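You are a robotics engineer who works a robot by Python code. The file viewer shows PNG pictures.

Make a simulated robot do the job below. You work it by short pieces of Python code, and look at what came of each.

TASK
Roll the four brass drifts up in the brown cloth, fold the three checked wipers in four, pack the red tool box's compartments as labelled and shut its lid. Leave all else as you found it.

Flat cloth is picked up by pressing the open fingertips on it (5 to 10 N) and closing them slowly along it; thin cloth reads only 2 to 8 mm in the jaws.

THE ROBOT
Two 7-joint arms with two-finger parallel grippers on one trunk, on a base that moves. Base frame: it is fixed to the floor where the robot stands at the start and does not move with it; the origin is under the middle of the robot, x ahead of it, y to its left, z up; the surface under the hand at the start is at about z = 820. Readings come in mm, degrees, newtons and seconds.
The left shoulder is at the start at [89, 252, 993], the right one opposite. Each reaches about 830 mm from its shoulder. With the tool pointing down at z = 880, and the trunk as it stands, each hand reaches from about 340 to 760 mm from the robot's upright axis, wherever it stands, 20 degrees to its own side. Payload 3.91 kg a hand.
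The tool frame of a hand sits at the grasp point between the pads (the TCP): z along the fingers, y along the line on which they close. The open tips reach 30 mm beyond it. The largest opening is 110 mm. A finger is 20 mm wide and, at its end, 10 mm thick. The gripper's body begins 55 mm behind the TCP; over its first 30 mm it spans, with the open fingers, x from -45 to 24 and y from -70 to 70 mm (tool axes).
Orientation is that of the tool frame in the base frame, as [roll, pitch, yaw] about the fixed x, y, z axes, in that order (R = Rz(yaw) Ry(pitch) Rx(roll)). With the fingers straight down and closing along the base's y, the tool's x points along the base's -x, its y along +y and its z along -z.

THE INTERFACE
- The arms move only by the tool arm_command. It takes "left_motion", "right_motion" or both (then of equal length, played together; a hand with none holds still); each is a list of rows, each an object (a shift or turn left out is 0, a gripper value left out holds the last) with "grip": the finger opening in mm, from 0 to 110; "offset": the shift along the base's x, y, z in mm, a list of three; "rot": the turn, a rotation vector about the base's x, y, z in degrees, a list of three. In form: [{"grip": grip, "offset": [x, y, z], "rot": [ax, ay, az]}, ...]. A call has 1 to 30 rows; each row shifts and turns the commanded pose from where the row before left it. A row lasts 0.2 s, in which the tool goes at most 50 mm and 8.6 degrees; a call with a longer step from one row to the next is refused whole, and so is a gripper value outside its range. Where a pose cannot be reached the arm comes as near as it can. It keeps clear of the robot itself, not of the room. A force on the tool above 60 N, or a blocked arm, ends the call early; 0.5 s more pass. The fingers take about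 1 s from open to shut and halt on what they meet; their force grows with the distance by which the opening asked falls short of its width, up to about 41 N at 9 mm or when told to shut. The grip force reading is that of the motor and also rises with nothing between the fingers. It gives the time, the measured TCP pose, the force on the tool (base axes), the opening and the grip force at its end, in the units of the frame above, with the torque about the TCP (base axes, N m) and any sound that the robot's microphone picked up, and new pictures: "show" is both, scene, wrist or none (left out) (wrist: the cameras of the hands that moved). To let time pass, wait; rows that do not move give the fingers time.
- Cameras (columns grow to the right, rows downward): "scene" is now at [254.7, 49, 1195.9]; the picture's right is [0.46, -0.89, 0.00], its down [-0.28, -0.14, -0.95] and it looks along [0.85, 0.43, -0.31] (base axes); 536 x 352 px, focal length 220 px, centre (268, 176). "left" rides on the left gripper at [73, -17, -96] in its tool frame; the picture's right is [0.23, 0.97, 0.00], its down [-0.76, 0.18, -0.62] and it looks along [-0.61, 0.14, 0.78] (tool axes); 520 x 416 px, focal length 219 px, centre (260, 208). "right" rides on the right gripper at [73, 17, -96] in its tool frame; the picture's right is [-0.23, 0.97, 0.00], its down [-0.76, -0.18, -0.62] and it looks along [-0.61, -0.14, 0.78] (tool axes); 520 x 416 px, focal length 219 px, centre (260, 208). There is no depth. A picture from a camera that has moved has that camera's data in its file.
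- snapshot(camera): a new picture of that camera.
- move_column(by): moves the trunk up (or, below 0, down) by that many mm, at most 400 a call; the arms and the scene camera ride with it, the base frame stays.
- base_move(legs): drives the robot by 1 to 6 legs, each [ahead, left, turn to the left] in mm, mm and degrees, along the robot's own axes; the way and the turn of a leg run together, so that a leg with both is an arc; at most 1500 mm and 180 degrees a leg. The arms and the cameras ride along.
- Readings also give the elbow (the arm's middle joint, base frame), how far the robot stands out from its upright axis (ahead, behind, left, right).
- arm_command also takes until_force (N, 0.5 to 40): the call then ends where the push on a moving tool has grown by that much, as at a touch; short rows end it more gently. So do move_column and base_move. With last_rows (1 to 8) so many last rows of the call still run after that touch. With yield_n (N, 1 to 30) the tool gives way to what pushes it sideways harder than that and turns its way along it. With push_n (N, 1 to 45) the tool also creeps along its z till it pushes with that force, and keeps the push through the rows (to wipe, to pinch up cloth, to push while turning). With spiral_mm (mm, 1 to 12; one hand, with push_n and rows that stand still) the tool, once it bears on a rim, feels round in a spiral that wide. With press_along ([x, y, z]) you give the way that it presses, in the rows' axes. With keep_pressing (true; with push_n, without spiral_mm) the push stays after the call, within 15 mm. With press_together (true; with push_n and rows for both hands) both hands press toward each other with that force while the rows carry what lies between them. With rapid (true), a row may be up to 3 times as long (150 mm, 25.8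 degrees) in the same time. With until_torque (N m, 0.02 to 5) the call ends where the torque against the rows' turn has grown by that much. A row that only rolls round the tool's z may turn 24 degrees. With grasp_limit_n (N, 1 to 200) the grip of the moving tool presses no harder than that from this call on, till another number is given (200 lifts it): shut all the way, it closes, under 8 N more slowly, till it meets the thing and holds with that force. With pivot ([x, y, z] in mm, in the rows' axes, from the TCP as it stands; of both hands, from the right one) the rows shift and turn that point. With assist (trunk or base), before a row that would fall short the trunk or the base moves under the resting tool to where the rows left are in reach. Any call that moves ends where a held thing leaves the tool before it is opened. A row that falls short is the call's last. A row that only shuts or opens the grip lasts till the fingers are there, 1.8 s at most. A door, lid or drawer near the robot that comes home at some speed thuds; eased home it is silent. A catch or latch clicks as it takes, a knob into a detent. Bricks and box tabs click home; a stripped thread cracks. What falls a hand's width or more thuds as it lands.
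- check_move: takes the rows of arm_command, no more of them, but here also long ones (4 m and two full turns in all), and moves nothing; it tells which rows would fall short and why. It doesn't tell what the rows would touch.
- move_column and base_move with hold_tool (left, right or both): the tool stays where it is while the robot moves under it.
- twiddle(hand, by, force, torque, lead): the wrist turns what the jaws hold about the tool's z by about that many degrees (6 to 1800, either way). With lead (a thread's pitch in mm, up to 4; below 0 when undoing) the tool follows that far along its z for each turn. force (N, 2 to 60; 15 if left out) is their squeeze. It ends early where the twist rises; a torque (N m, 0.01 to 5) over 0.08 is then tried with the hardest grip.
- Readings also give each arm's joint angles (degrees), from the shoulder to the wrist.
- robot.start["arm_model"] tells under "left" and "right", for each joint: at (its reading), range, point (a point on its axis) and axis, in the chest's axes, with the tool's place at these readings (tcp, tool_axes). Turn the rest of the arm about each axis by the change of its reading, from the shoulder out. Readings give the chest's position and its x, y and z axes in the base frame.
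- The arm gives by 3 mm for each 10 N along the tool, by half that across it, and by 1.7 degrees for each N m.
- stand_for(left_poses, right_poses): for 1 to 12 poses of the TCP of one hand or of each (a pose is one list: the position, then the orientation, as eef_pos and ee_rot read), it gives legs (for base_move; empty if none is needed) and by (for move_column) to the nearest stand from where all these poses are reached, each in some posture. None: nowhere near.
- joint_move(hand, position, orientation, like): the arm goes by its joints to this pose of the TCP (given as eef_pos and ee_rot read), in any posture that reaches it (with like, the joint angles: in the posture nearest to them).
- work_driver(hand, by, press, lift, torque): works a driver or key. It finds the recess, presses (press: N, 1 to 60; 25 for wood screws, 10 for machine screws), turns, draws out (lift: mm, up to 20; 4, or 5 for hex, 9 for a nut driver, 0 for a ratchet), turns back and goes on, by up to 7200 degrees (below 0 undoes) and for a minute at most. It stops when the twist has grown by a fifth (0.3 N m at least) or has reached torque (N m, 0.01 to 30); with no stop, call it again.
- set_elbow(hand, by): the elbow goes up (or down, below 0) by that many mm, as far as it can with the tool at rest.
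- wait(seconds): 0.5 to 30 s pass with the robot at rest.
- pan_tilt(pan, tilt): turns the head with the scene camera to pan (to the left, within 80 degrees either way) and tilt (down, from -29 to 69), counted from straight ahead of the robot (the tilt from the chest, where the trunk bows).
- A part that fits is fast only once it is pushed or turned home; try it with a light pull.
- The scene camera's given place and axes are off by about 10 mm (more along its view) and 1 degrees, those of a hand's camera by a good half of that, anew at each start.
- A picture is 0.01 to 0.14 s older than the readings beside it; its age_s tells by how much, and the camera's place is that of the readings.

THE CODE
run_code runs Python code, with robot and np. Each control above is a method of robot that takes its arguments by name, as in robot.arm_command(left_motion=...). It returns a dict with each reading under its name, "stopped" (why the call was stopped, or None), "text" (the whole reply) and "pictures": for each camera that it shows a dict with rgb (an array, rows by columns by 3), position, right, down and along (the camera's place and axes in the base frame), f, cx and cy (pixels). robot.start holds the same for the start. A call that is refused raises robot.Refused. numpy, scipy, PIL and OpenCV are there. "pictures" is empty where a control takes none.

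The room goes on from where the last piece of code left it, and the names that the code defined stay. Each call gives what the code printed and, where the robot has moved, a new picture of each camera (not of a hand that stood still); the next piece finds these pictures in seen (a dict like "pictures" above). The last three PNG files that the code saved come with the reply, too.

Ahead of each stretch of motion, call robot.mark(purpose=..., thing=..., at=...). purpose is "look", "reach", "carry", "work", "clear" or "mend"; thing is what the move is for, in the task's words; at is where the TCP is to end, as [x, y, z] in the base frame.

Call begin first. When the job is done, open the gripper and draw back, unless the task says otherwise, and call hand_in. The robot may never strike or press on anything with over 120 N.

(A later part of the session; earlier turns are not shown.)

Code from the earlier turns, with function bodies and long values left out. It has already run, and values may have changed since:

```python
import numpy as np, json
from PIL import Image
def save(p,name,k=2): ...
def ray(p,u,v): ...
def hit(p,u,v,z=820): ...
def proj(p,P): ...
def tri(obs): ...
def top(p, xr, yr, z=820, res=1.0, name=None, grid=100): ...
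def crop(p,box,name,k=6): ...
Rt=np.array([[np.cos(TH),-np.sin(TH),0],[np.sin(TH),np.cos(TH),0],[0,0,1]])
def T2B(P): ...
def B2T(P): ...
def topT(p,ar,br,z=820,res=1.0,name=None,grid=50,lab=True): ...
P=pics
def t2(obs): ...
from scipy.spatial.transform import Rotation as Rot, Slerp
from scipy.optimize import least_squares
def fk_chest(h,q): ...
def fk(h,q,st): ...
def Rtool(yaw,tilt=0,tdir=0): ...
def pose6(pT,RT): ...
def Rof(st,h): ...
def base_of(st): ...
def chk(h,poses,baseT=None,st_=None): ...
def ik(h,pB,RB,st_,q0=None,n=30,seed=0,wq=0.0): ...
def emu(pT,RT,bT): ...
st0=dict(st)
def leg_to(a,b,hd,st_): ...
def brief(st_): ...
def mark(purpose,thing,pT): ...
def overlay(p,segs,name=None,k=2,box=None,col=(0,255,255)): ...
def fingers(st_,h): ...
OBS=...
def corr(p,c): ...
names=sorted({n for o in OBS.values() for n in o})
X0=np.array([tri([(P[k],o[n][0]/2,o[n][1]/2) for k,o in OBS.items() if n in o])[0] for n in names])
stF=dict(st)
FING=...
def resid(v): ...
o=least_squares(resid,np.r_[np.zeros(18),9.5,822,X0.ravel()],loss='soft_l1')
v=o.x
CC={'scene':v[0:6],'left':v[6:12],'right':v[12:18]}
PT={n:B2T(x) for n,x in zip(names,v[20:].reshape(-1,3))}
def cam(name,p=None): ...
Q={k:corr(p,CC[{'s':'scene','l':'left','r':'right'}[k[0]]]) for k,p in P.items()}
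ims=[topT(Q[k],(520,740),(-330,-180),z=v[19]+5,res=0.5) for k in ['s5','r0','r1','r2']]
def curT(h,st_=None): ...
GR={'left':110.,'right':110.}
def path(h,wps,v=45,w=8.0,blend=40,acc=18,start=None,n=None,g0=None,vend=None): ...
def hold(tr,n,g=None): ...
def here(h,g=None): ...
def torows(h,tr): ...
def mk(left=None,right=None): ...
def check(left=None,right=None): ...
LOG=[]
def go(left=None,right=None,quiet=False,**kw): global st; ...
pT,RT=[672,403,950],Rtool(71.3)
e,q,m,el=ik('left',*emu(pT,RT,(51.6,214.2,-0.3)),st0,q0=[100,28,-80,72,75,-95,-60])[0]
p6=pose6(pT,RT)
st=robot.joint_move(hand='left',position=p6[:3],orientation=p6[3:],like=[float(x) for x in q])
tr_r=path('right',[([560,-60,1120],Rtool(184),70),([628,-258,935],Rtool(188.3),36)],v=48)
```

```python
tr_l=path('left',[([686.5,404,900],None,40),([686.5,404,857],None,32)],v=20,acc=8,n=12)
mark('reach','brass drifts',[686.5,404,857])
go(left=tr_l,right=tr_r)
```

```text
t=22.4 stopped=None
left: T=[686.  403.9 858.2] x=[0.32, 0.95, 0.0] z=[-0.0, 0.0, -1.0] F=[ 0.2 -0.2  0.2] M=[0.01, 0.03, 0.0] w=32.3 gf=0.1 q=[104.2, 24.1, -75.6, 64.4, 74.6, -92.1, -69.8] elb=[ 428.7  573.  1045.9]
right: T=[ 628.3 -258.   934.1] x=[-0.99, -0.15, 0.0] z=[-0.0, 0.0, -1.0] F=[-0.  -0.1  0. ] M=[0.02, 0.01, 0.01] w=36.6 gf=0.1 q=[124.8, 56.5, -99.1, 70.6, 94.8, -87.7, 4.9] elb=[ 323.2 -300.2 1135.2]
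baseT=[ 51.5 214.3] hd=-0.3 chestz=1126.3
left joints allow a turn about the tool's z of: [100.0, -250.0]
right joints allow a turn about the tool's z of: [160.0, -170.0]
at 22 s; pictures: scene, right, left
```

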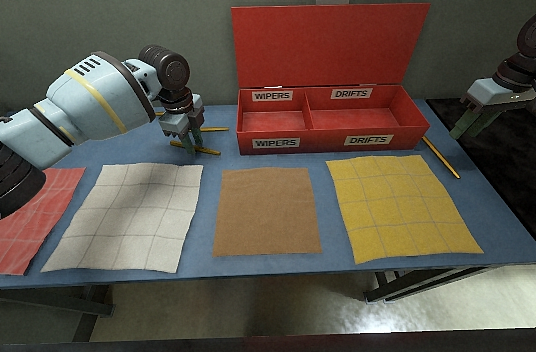

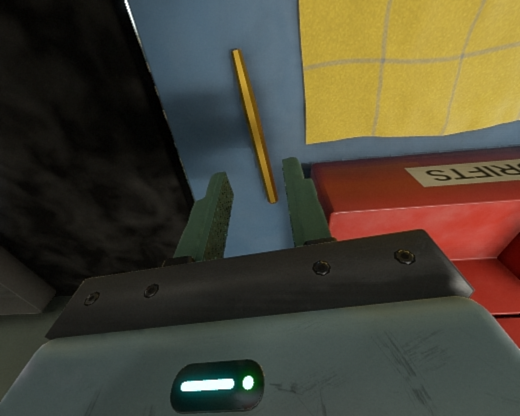

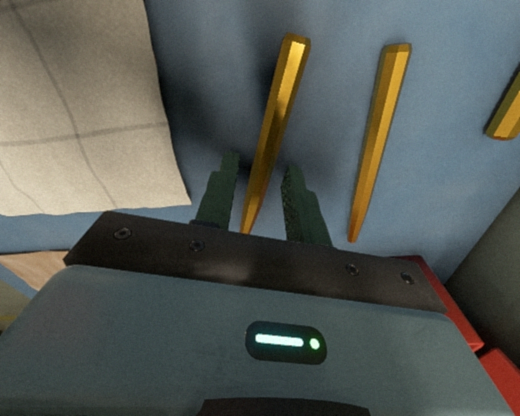

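```python
Q['r3']=cam('right');Q['l4']=cam('left')
a=topT(Q['r3'],(530,740),(-340,-160),z=825,res=0.4,grid=20);b=topT(Q['l4'],(650,860),(300,500),z=825,res=0.4,grid=20)
Image.fromarray(np.hstack([b,a])).save('t1.png')
def down(h,dz,step=2.5):
    p,R=curT(h);n=int(np.ceil(dz/step));return [(p-[0,0,dz*(i+1)/n],R,GR[h]) for i in range(n)]
mark('reach','first brass drift',[686.5,404,850])
go(left=down('left',16,2),until_force=3)
```

```text
t=24.5 stopped=stopped in row 8 (left hand): the force on the tool changed by as much as was asked; the commanded pose now lies on the row's line, as far along as the tool got
left: T=[686.4 403.8 847.1] x=[0.32, 0.95, 0.0] z=[-0.0, 0.0, -1.0] F=[-0.3 -0.1 -0.1] M=[-0.01, -0.05, -0.01] w=32.3 gf=0.0 q=[103.2, 23.7, -75.7, 63.7, 73.9, -91.2, -70.2] elb=[ 428.1  571.1 1041.1]
right: T=[ 627.7 -257.9  934.8] x=[-0.99, -0.14, 0.0] z=[-0.0, 0.0, -1.0] F=[-0.2 -0.   0. ] M=[0.02, -0.01, -0.01] w=36.6 gf=0.1 q=[124.9, 56.6, -99.1, 70.8, 94.7, -87.7, 5.1] elb=[ 322.8 -301.  1134.9]
baseT=[ 51.5 214.3] hd=-0.3 chestz=1126.3
left joints allow a turn about the tool's z of: [100.0, -250.0]
stopped in row 8 (left hand): the force on the tool changed by as much as was asked; the commanded pose now lies on the row's line, as far along as the tool got
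at 25 s; pictures: scene, left, t1.png
```

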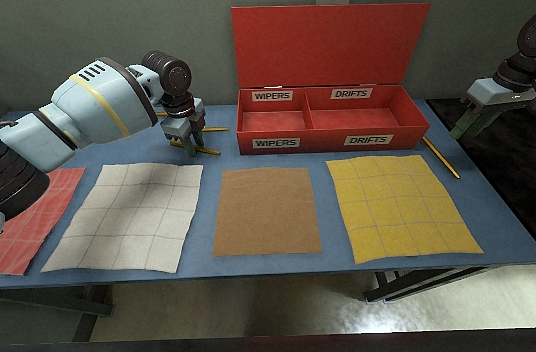

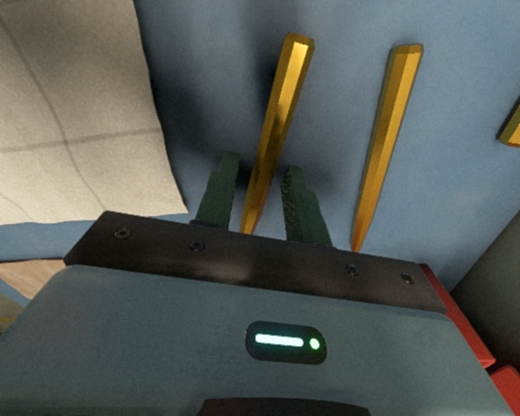

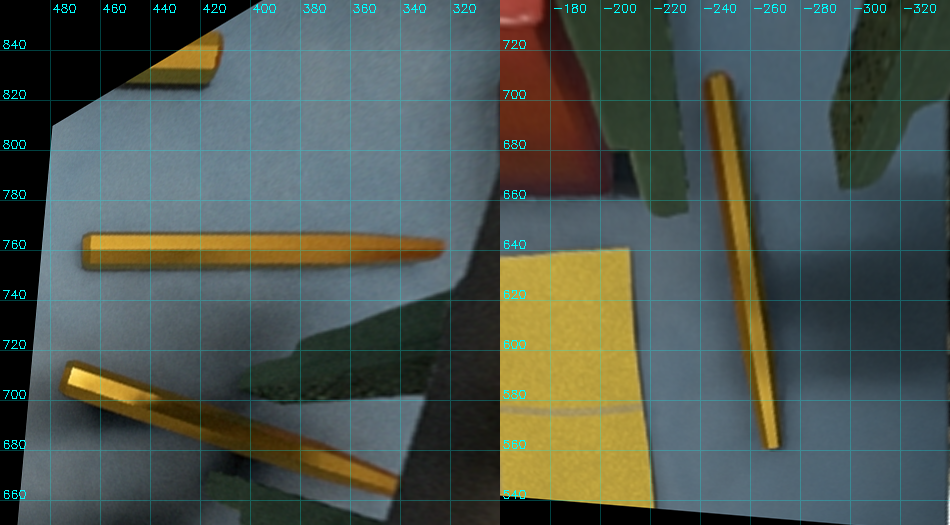

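```python
pl,Rl=curT('left')
tr_l=[(pl+[0,0,3],Rl,32)]+[(pl+[0,0,3],Rl,g) for g in (24,16,8,0,0,0,0)]
tr_r=path('right',[([636,-257.5,890],Rtool(188),34),([636,-257.5,856],None,32)],v=18,acc=8)
mark('reach','brass drifts',[636,-257.5,850])
go(left=tr_l,right=tr_r,quiet=True)
go(right=down('right',16,2),until_force=3)
```

```text
t=28.1 stopped=stopped in row 6 (right hand): the force on the tool changed by as much as was asked; the commanded pose now lies on the row's line, as far along as the tool got
left: T=[686.  404.2 849.4] x=[0.32, 0.95, 0.0] z=[-0.0, 0.0, -1.0] F=[-0.2  0.3  0.5] M=[-0.01, 0.05, -0.01] w=14.2 gf=39.6 q=[103.4, 23.9, -75.6, 63.9, 74.0, -91.5, -70.1] elb=[ 428.4  572.1 1042.1]
right: T=[ 636.  -257.3  849. ] x=[-0.99, -0.15, 0.0] z=[-0.0, 0.0, -1.0] F=[-0.2  0.1  0.2] M=[-0.01, -0.01, 0.01] w=33.7 gf=0.1 q=[114.8, 53.8, -98.5, 66.2, 92.8, -78.7, 3.5] elb=[ 335.5 -290.9 1098.1]
baseT=[ 51.5 214.3] hd=-0.3 chestz=1126.3
right joints allow a turn about the tool's z of: [160.0, -170.0]
stopped in row 6 (right hand): the force on the tool changed by as much as was asked; the commanded pose now lies on the row's line, as far along as the tool got
at 28 s; pictures: scene, right, left
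```

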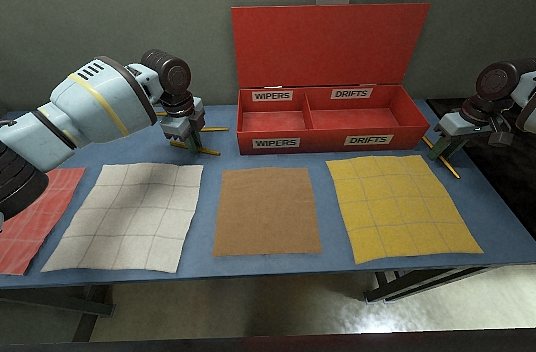

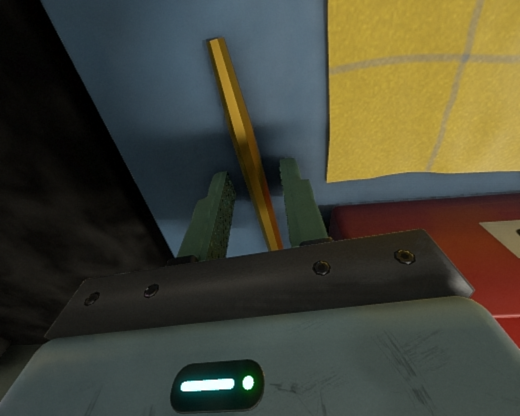

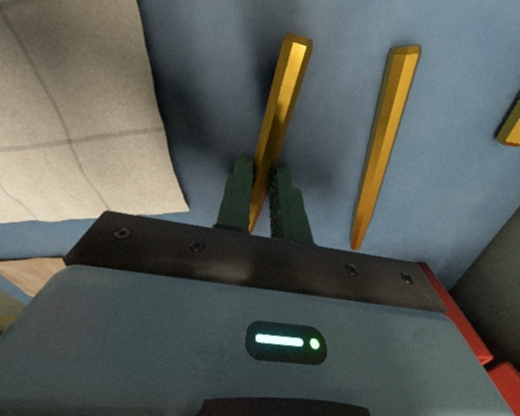

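```python
pr,Rr_=curT('right')
tr_r=[(pr+[0,0,3],Rr_,32)]+[(pr+[0,0,3],Rr_,g) for g in (24,16,8,0,0,0,0)]
tr_l=path('left',[([680,404,905],None,None),([480,225,905],Rtool(90),None),([467,212,868],None,None)],v=45)
check(left=tr_l,right=tr_r)
mark('carry','first brass drift',[467,212,852])
go(left=tr_l,right=tr_r)
Q['l5']=cam('left');Q['s7']=cam('scene')
a=topT(Q['l5'],(370,630),(80,340),z=818,res=0.45,grid=20);b=topT(Q['s7'],(370,630),(80,340),z=820,res=0.45,grid=20)
Image.fromarray(np.hstack([a,b])).save('t1.png')
```

```text
rows 11 every row is in reach
t=30.8 stopped=None
left: T=[466.5 211.6 867.9] x=[0.0, 1.0, 0.0] z=[0.0, 0.0, -1.0] F=[-0.1 -0.1 -2.2] M=[0.0, -0.01, 0.0] w=14.2 gf=39.5 q=[100.6, 14.0, -81.2, 106.0, 74.3, -98.9, -0.4] elb=[ 436.3  515.8 1018.9]
right: T=[ 636.3 -257.5  851.5] x=[-0.99, -0.14, 0.0] z=[-0.0, 0.0, -1.0] F=[ 0.4 -0.4 -0.1] M=[-0.02, 0.05, 0.02] w=12.2 gf=38.5 q=[115.0, 53.8, -98.3, 66.1, 92.8, -79.1, 3.9] elb=[ 335.5 -290.8 1098.9]
baseT=[ 51.5 214.3] hd=-0.3 chestz=1126.2
left joints allow a turn about the tool's z of: [170.0, -180.0]
right joints allow a turn about the tool's z of: [160.0, -170.0]
at 31 s; pictures: scene, right, left, t1.png
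```

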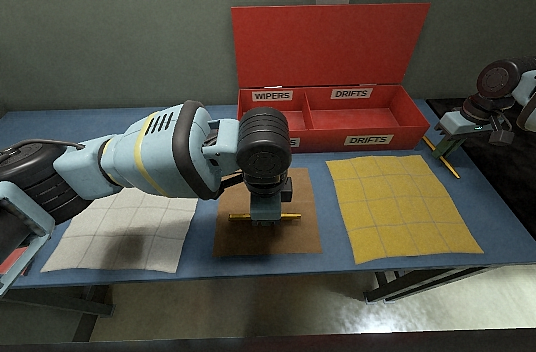

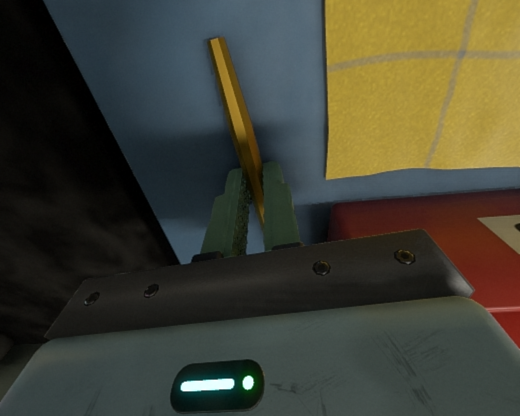

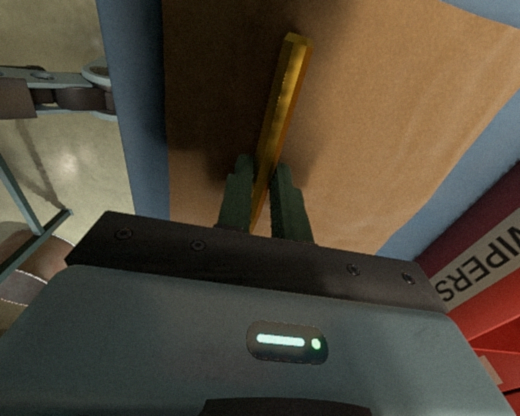

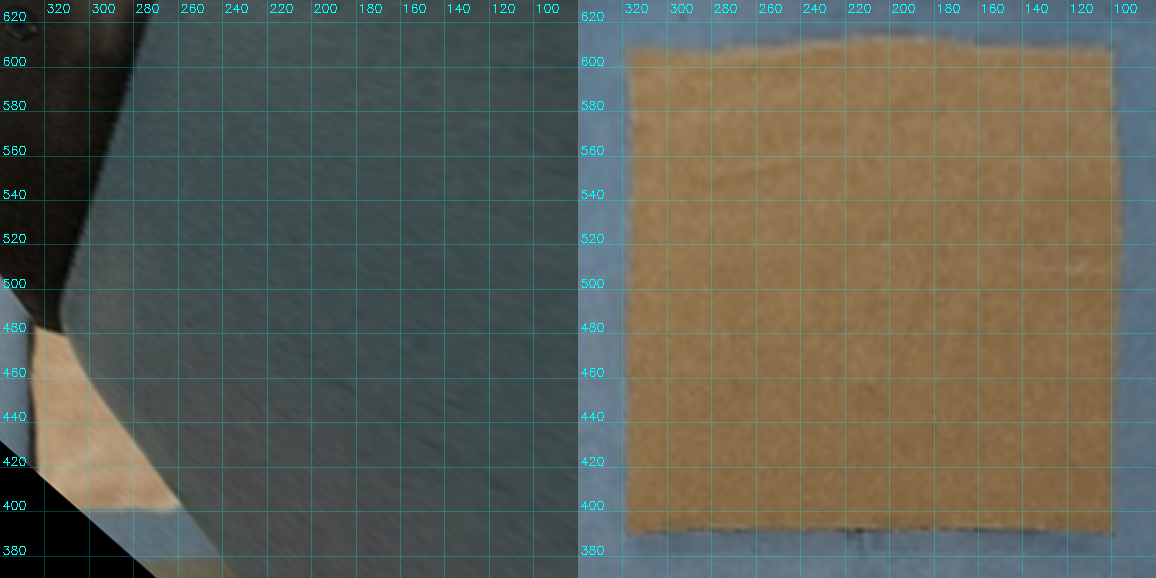

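```python
def snap(name):
    r_=robot.snapshot(camera=name); return corr(r_['pictures'][name],CC[name])
Q['l5']=snap('left');Q['s7']=snap('scene')
a=topT(Q['l5'],(370,630),(80,340),z=818,res=0.45,grid=20);b=topT(Q['s7'],(370,630),(80,340),z=820,res=0.45,grid=20)
Image.fromarray(np.hstack([a,b])).save('t1.png')
print(B2T(hit(Q['s7'],229,217,843)),B2T(hit(Q['s7'],301,216,843)))
```

```text
[464.2 287.1 843. ] [461.5 136.4 843. ]
at 31 s; pictures: t1.png
```

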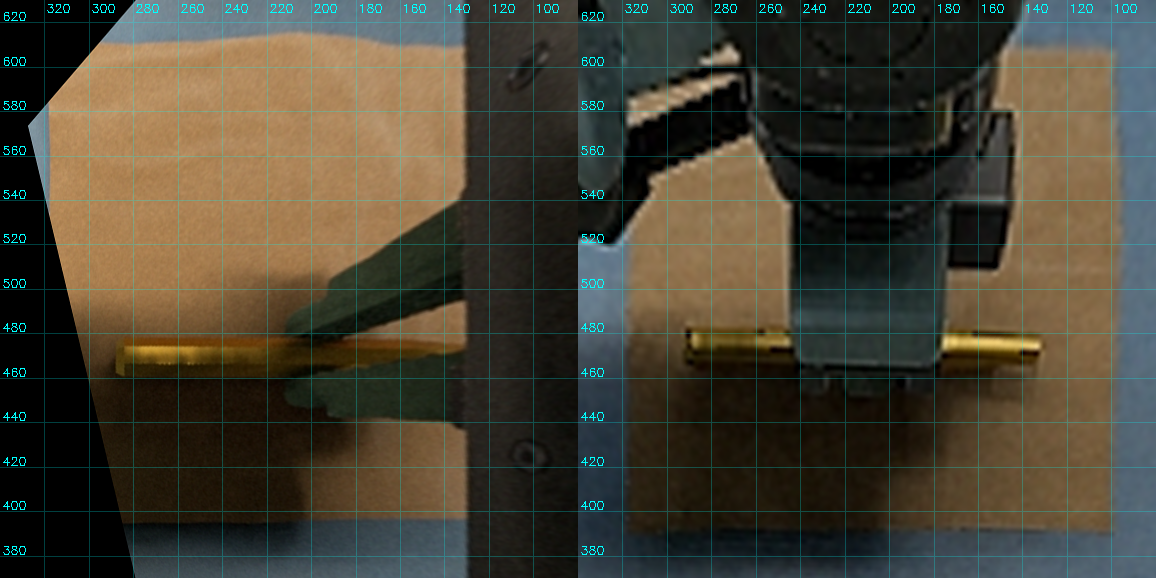

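```python
pl,Rl=curT('left');Rl=Rtool(90)
tr=[(np.array([467.5,210,863]),Rl,0),(np.array([468.5,208.6,858.5]),Rl,0)]+[(np.array([468.5,208.6,858.5-2*i]),Rl,0) for i in range(1,7)]
mark('carry','first brass drift',[468.5,208.6,851])
go(left=tr,until_force=3)
```

```text
t=33.0 stopped=stopped in row 8 (left hand): the force on the tool changed by as much as was asked; the commanded pose now lies on the row's line, as far along as the tool got
left: T=[469.1 208.8 850. ] x=[-0.01, 1.0, -0.01] z=[0.0, -0.01, -1.0] F=[ 0.5  0.2 -1.6] M=[-0.04, 0.04, 0.0] w=14.2 gf=40.2 q=[99.0, 13.8, -82.2, 104.6, 72.2, -97.1, -1.1] elb=[ 433.7  514.7 1010. ]
right: T=[ 636.2 -257.4  851.5] x=[-0.99, -0.14, 0.0] z=[-0.0, 0.0, -1.0] F=[-0.4 -0.   0.1] M=[0.05, -0.08, 0.0] w=12.2 gf=38.6 q=[115.0, 53.8, -98.3, 66.1, 92.8, -79.2, 3.9] elb=[ 335.7 -289.9 1099. ]
baseT=[ 51.5 214.3] hd=-0.3 chestz=1126.2
left joints allow a turn about the tool's z of: [170.0, -180.0]
stopped in row 8 (left hand): the force on the tool changed by as much as was asked; the commanded pose now lies on the row's line, as far along as the tool got
at 33 s; pictures: scene, left
```

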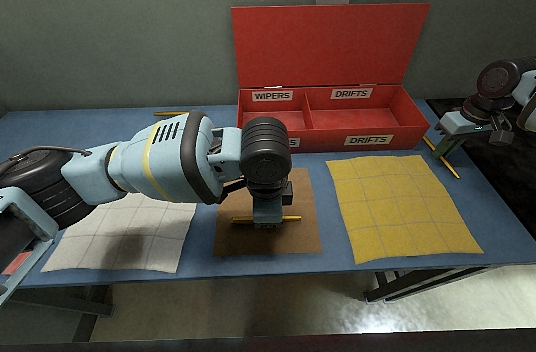

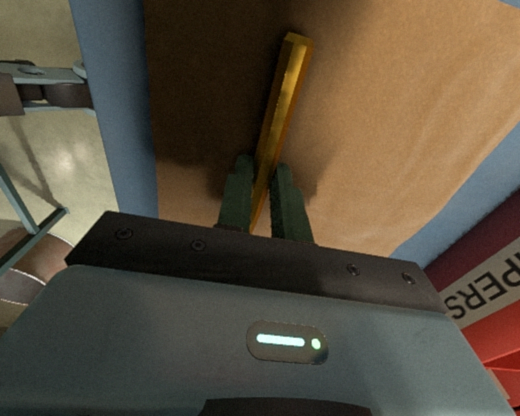

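```python
pl,Rl=curT('left')
tr_l=[(pl,Rl,20),(pl,Rl,26),(pl+[0,0,3],Rl,26)]
tr_l+=path('left',[(pl+[0,0,55],None,28),([600,380,910],Rtool(90),30),([760.5,394,905],Rtool(90),30),([760.5,394,850.5],None,30)],start=tr_l[-1][:2],g0=26,v=45)
pr,Rr_=curT('right')
tr_r=path('right',[([630,-259,915],None,None),([500,-60,925],Rtool(-125),None),([484,200,910],Rtool(-90),None),([484,208,876],None,None)],v=42)
tr_r=here('right')*3+tr_r
print(len(tr_l),len(tr_r),min(np.linalg.norm(a[0]-b[0]) for a,b in zip(tr_l+hold(tr_l,10),tr_r)))
if check(left=tr_l,right=tr_r):
    mark('carry','second brass drift',[484,208,876])
    go(left=tr_l,right=tr_r)
    Q['r5']=snap('right');Q['l6']=snap('left')
    a=topT(Q['r5'],(380,620),(80,340),z=826,res=0.45,grid=20);b=topT(Q['l6'],(650,890),(280,540),z=823,res=0.45,grid=20)
    Image.fromarray(np.hstack([a,b])).save('t1.png');crop(Q['r5'],(150,10,370,260),'c.png',4)
```

```text
16 20 334.2132552727375
rows 20 left hand would fall short: row 15 (row 15: the arm is stretched; short by 26.0 mm and 0.0 degrees; the last pose is in reach with the trunk moved by -50.0 mm; with assist the robot looks for a place from which the rows are in reach)
at 33 s; pictures: scene
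```

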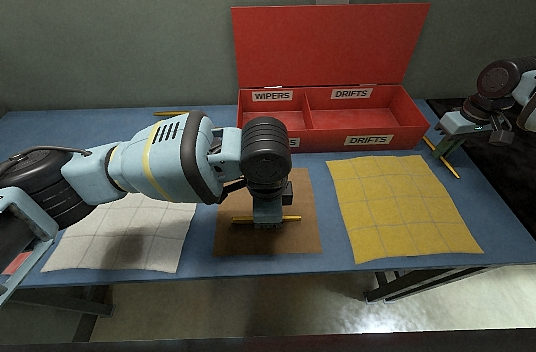

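```python
for pT,RT in [([760.5,394,850],Rtool(90)),([830,486,850],Rtool(90,20,0))]:
    print(ik('left',*emu(pT,RT,(101,214,0)),st0,q0=[100,24,-75,60,75,-90,-70])[0])
print(chk('left',[([760.5,394,900],Rtool(90)),([760.5,394,850],Rtool(90)),([830,486,850],Rtool(90,18,0)),([500,280,900],Rtool(90)),([405,280,850],Rtool(90))],(101,214,0))['text'])
print(chk('right',[([600,-200,920],Rtool(-170)),([484,208,900],Rtool(-90)),([405,136,850],Rtool(-90))],(101,214,0))['text'])
pl,Rl=curT('left')
tr_l=[(pl,Rl,20),(pl,Rl,26),(pl+[0,0,3],Rl,26)]
tr_l+=path('left',[(pl+[0,0,55],None,28),([600,370,910],Rtool(90),30),([710.5,394,900],Rtool(90),30)],start=tr_l[-1][:2],g0=26,v=42)
tr_r=path('right',[([630,-259,915],None,None),([490,-60,925],Rtool(-125),None),([434,208,900],Rtool(-90),None)],v=45)
tr_r=here('right')*2+tr_r
if check(left=tr_l,right=tr_r):
    mark('carry','second brass drift',[484,208,900])
    go(left=tr_l,right=tr_r,quiet=True)
    st=robot.base_move(legs=[[50,0,0]]);brief(st)
    Q['r5']=snap('right');Q['l6']=snap('left')
    a=topT(Q['r5'],(380,620),(80,340),z=826,res=0.45,grid=20);b=topT(Q['l6'],(650,890),(280,540),z=823,res=0.45,grid=20)
    Image.fromarray(np.hstack([a,b])).save('t1.png');crop(Q['r5'],(150,10,370,260),'c.png',4)
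```

```text
(np.float64(2.598052024091933e-05), array([104.4,  17.4, -74.5,  52.4,  72.6, -90.5, -56.9]), np.float64(24.455840041300505), array([ 386.4,  323.8, 1046.2]))
(np.float64(2.747216976674617e-05), array([103.1,  25.6, -73.3,  51.3,  64.6, -70.7, -64.7]), np.float64(44.25231592420276), array([ 371.6,  369.9, 1043. ]))
every row is in reach
right hand would fall short: row 2, 3 (row 2: the arm would meet the other arm; short by 88.0 mm and 17.0 degrees; another posture of the arm reaches the last pose; with assist the robot looks for a place from which the rows are in reach)
rows 18 every row is in reach
t=39.1 stopped=stopped in leg 1: the force on the tool passed its limit at 72 N (the readings are from after the stop); the commanded pose is now the measured one
left: T=[691.1 390.7 904.2] x=[0.06, 1.0, 0.0] z=[-0.04, 0.0, -1.0] F=[-9.6 -0.3  1.8] M=[-0.03, -0.09, -0.15] w=13.9 gf=0.1 q=[108.5, 23.3, -75.6, 66.0, 78.8, -97.8, -52.1] elb=[ 450.9  569.1 1069.9]
right: T=[479.5  67.5 913.7] x=[-0.32, -0.95, 0.0] z=[-0.0, -0.0, -1.0] F=[-0.1 -0.1 -1.6] M=[0.02, -0.01, 0.0] w=12.2 gf=39.1 q=[120.6, 40.1, -95.0, 122.2, 89.5, -86.3, 10.4] elb=[ 406.8 -231.1 1125.1]
baseT=[ 63.9 213.1] hd=-0.5 chestz=1126.9
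stops so far: 2, the hardest at 76 N
stopped in leg 1: the force on the tool passed its limit at 72 N (the readings are from after the stop); the commanded pose is now the measured one
at 39 s; hardest force stop 76 N; pictures: scene, right, left, t1.png, c.png
```

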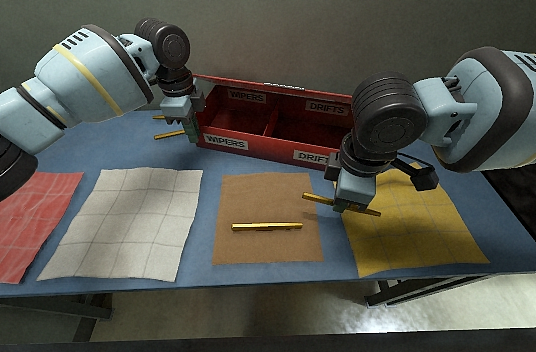

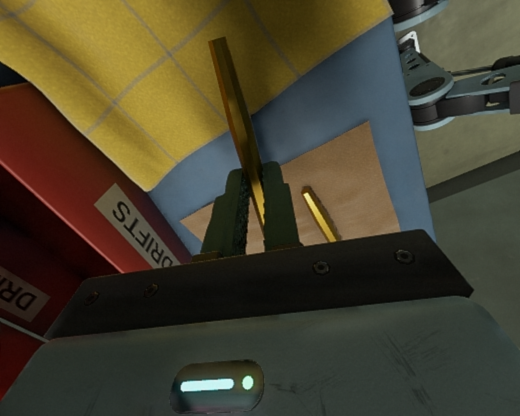

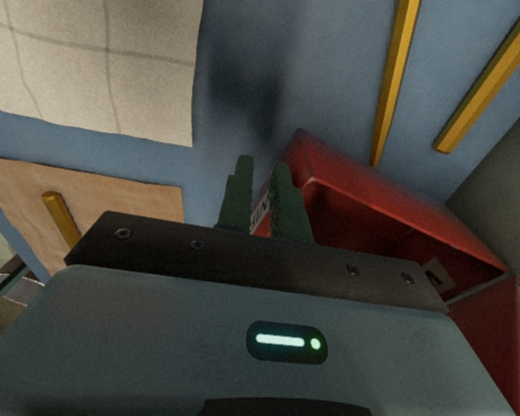

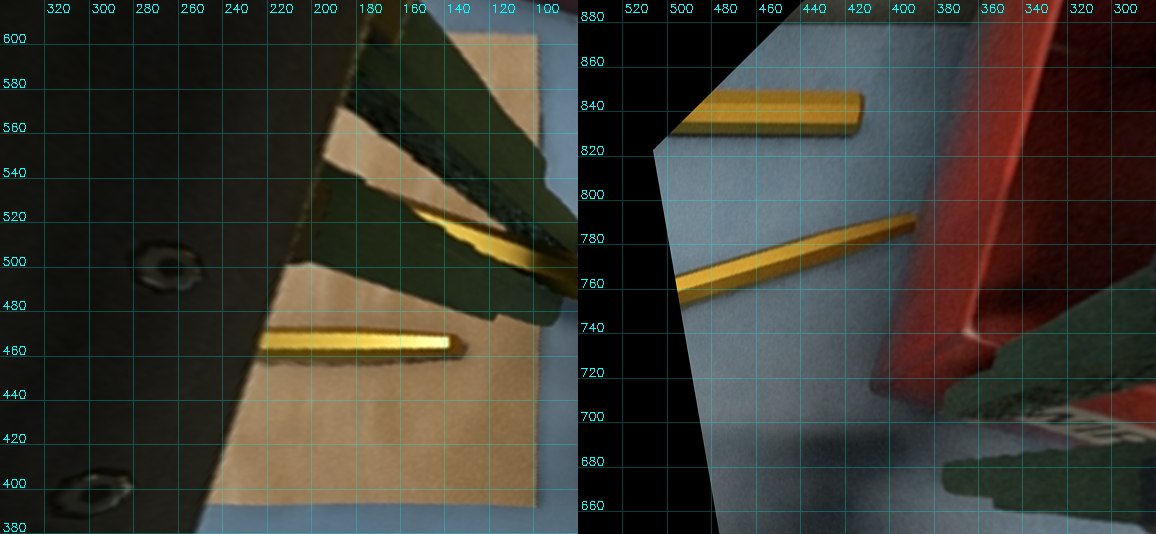

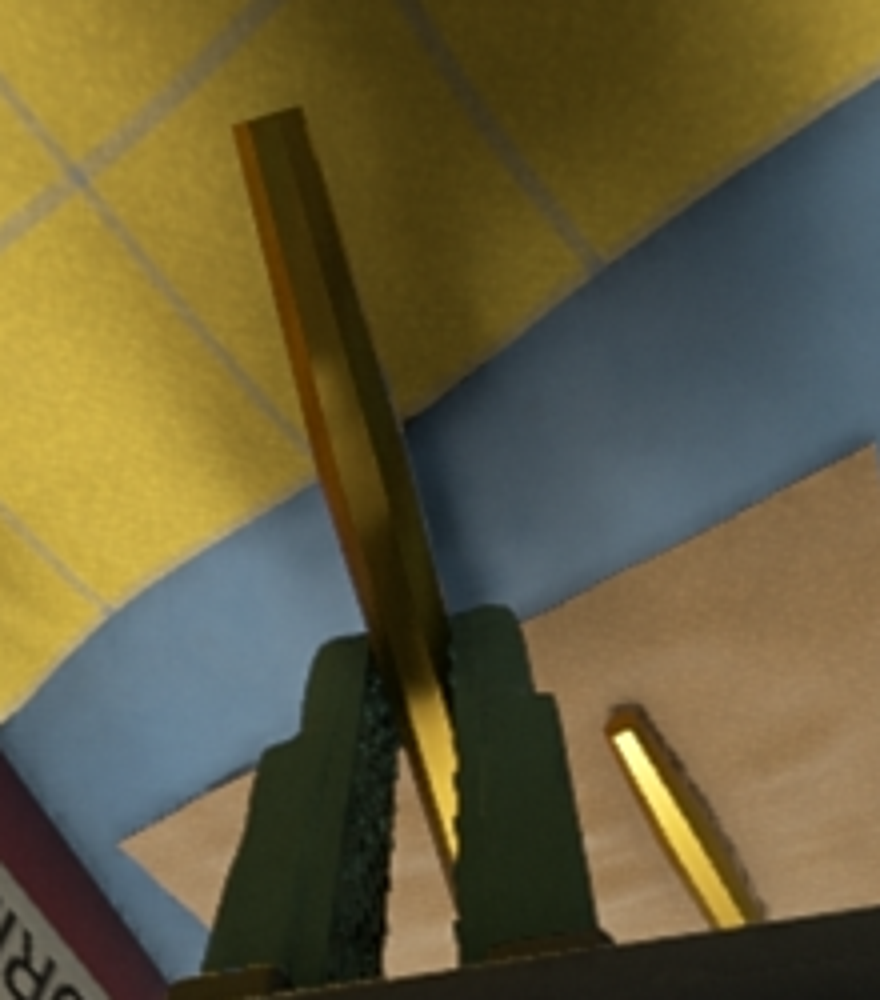

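```python
brief(LOG[-1])
Q['s8']=snap('scene')
crop(Q['s8'],(130,30,400,230),'c.png',5)
save(Q['l6'],'l.png',2);save(Q['r5'],'r.png',2)
```

```text
t=36.7 stopped=stopped in row 15 (left hand): the force on the tool passed its limit at 76 N (the readings are from after the stop); the commanded pose is now the measured one
left: T=[687.2 390.6 903.9] x=[0.04, 1.0, -0.0] z=[-0.02, -0.0, -1.0] F=[-10.4   1.3   9.1] M=[0.05, -0.25, -0.12] w=21.1 gf=0.1 q=[108.9, 21.8, -75.8, 62.0, 78.1, -96.1, -53.3] elb=[ 437.1  560.3 1072. ]
right: T=[460.4  66.9 913.6] x=[-0.32, -0.95, 0.0] z=[-0.0, -0.0, -1.0] F=[-0.2 -0.2 -1.8] M=[0.04, -0.02, 0.01] w=12.2 gf=38.4 q=[120.5, 40.1, -95.0, 122.2, 89.5, -86.2, 10.4] elb=[ 389.7 -231.  1123.9]
baseT=[ 51.5 214.1] hd=0.0 chestz=1126.7
left joints allow a turn about the tool's z of: [120.0, -230.0]
right joints allow a turn about the tool's z of: [160.0, -180.0]
stops so far: 1, the hardest at 76 N
stopped in row 15 (left hand): the force on the tool passed its limit at 76 N (the readings are from after the stop); the commanded pose is now the measured one
at 39 s; pictures: c.png, l.png, r.png
```

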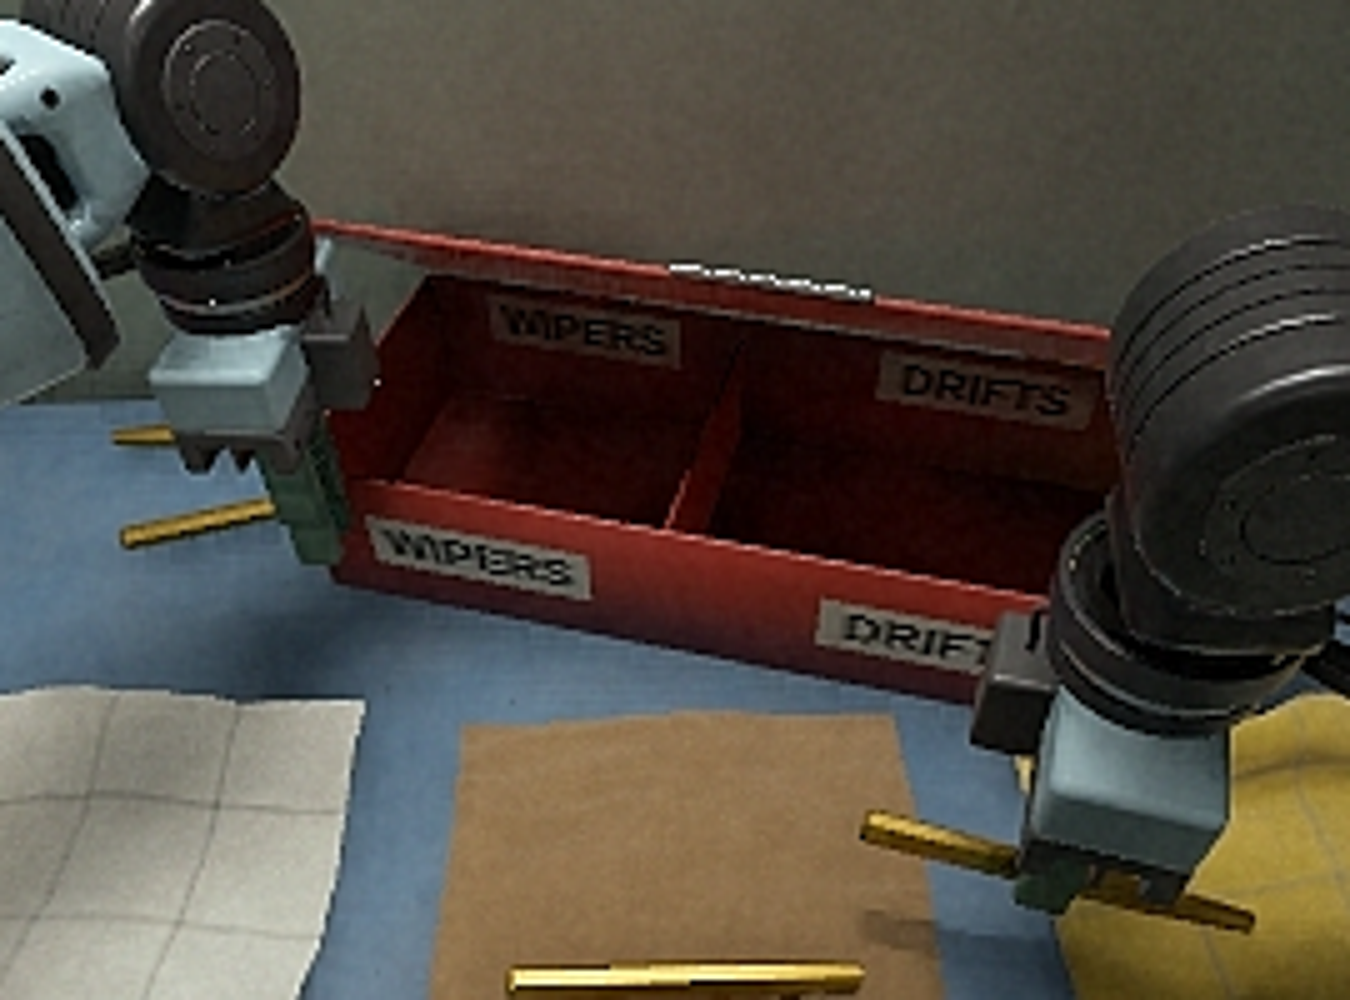

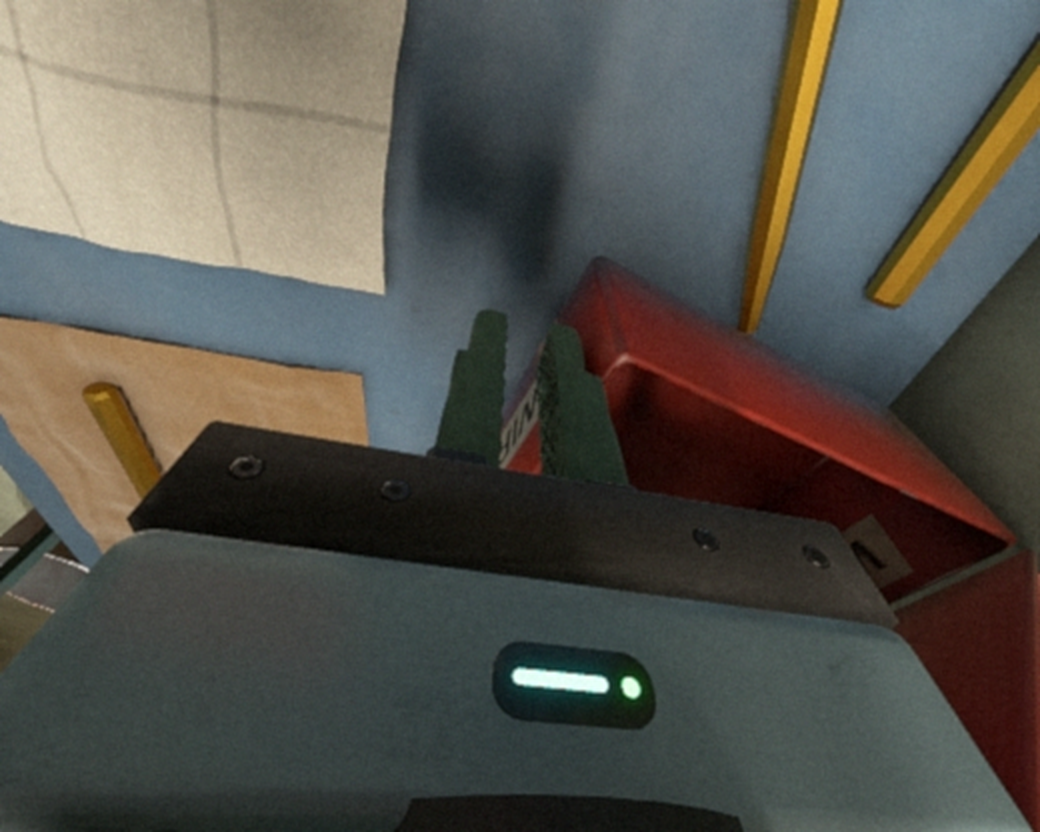

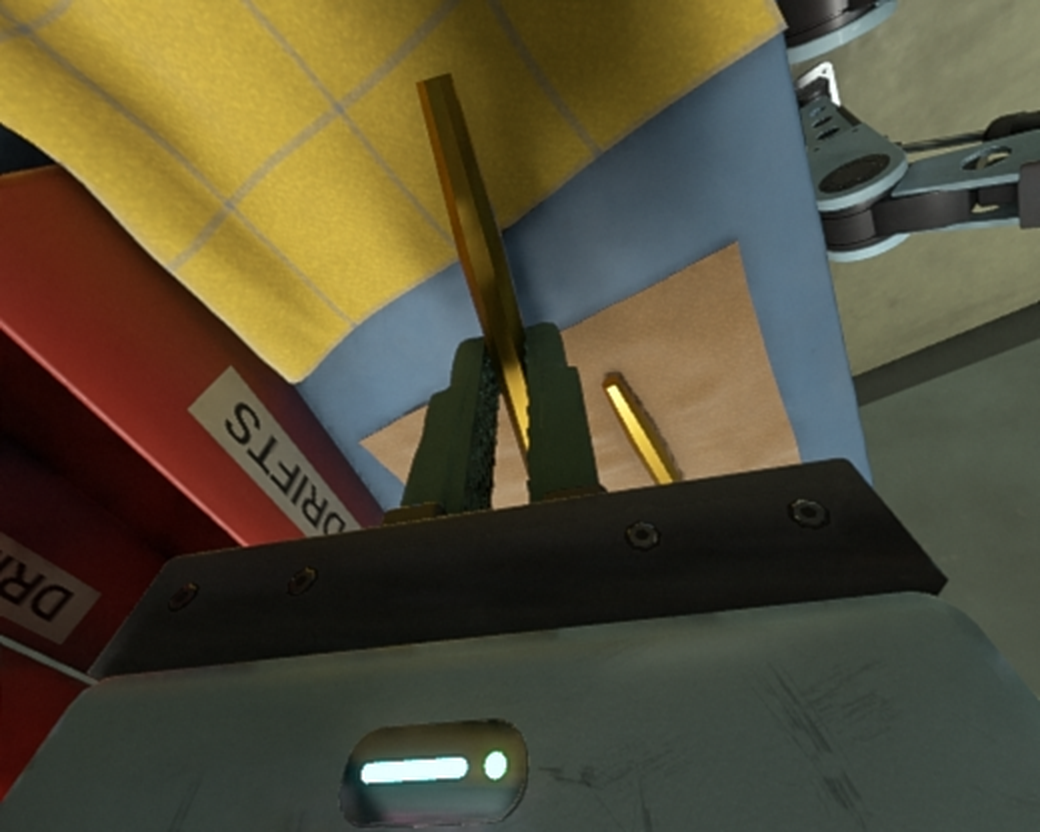

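```python
def boxpts(a,b,yaw,lid,W=480,D=186,H=78,z0=819):
    """a,b: front-left bottom corner; yaw deg; lid angle deg"""
    Rz=Rot.from_euler('z',yaw,degrees=True).as_matrix();o=np.array([a,b,z0])
    f=lambda x,y,z:o+Rz@np.array([x,-y,z])
    c,s_=np.cos(np.radians(lid)),np.sin(np.radians(lid))
    d=dict(bFL=f(0,0,0),bFR=f(0,W,0),bBL=f(D,0,0),bBR=f(D,W,0),FL=f(0,0,H),FR=f(0,W,H),BL=f(D,0,H),BR=f(D,W,H),dF=f(0,198,H),dB=f(D,198,H),
           TL=f(D+3-191*c,0,H+3+191*s_),TR=f(D+3-191*c,W,H+3+191*s_))
    return d
def boxsegs(d): return [[T2B(d[k]) for k in l.split()] for l in ['bFL bFR FR FL bFL bBL BL FL','BL BR FR','dF dB','BL TL TR BR']]
sc=lambda u,v:(130+u/5,30+v/5)
ob=[('s8','bFL',sc(332,580)),('s8','BL',sc(428,276)),('s8','dF',sc(668,528)),('l6','bFL',(300,129)),('l6','FL',(313,177)),('l6','BL',(508,272)),('r5','bFR',(27,83))]
ln=[('s8','TL','TR',[sc(320,226),sc(1105,336)]),('s8','bFL','bFR',[sc(970,705)]),('r5','bFL','bFR',[(190,255),(148,195)])]
def rs(x):
    d=boxpts(*x);out=[proj(Q[k],T2B(d[n]))[0]-uv for k,n,uv in ob]
    for k,n1,n2,l in ln:
        A=T2B(d[n1])-Q[k]['position'];B=T2B(d[n2])-Q[k]['position'];nn=np.cross(A,B);nn/=np.linalg.norm(nn)
        out.append([ray(Q[k],*uv)@nn*220 for uv in l])
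    return np.concatenate(out)
o=least_squares(rs,[715,410,-15,35],loss='soft_l1');print(o.x,o.fun);d=boxpts(*o.x)
for k in d: print(k,d[k])
overlay(Q['s8'],boxsegs(d),'c.png',5,(130,30,400,230));overlay(Q['l6'],boxsegs(d),'l.png')
w_=robot.wait(seconds=1);brief(w_)
```

```text
[717.1 404.6 -15.1  34.8] [-1.2 -0.7 -1.3 -1.2 -1.   0.2 -0.5  3.  -0.7 -0.2 10.3  0.9 19.  -4.1 -0.7  0.6  2.7  3.2  6.6]
bFL [717.1 404.6 819. ]
bFR [591.9 -58.8 819. ]
bBL [896.6 356.1 819. ]
bBR [ 771.5 -107.3  819. ]
FL [717.1 404.6 897. ]
FR [591.9 -58.8 897. ]
BL [896.6 356.1 897. ]
BR [ 771.5 -107.3  897. ]
dF [665.4 213.5 897. ]
dB [845. 165. 897.]
TL [ 748.2  396.2 1009.1]
TR [ 623.   -67.2 1009.1]
t=40.1 stopped=None
left: T=[691.1 390.7 904.2] x=[0.06, 1.0, 0.0] z=[-0.04, 0.0, -1.0] F=[-10.1  -0.4   2.1] M=[-0.02, -0.08, -0.14] w=13.9 gf=0.1 q=[108.5, 23.3, -75.6, 66.0, 78.8, -97.7, -52.1] elb=[ 450.9  569.1 1069.9]
right: T=[479.6  67.6 913.6] x=[-0.32, -0.95, 0.0] z=[-0.0, -0.0, -1.0] F=[-0.1  0.  -1.6] M=[0.0, -0.01, 0.01] w=12.2 gf=38.6 q=[120.6, 40.1, -95.0, 122.2, 89.5, -86.2, 10.4] elb=[ 407.  -230.1 1124.9]
baseT=[ 63.8 213.2] hd=-0.5 chestz=1126.9
stops so far: 2, the hardest at 76 N
at 40 s; pictures: scene, c.png, l.png
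```

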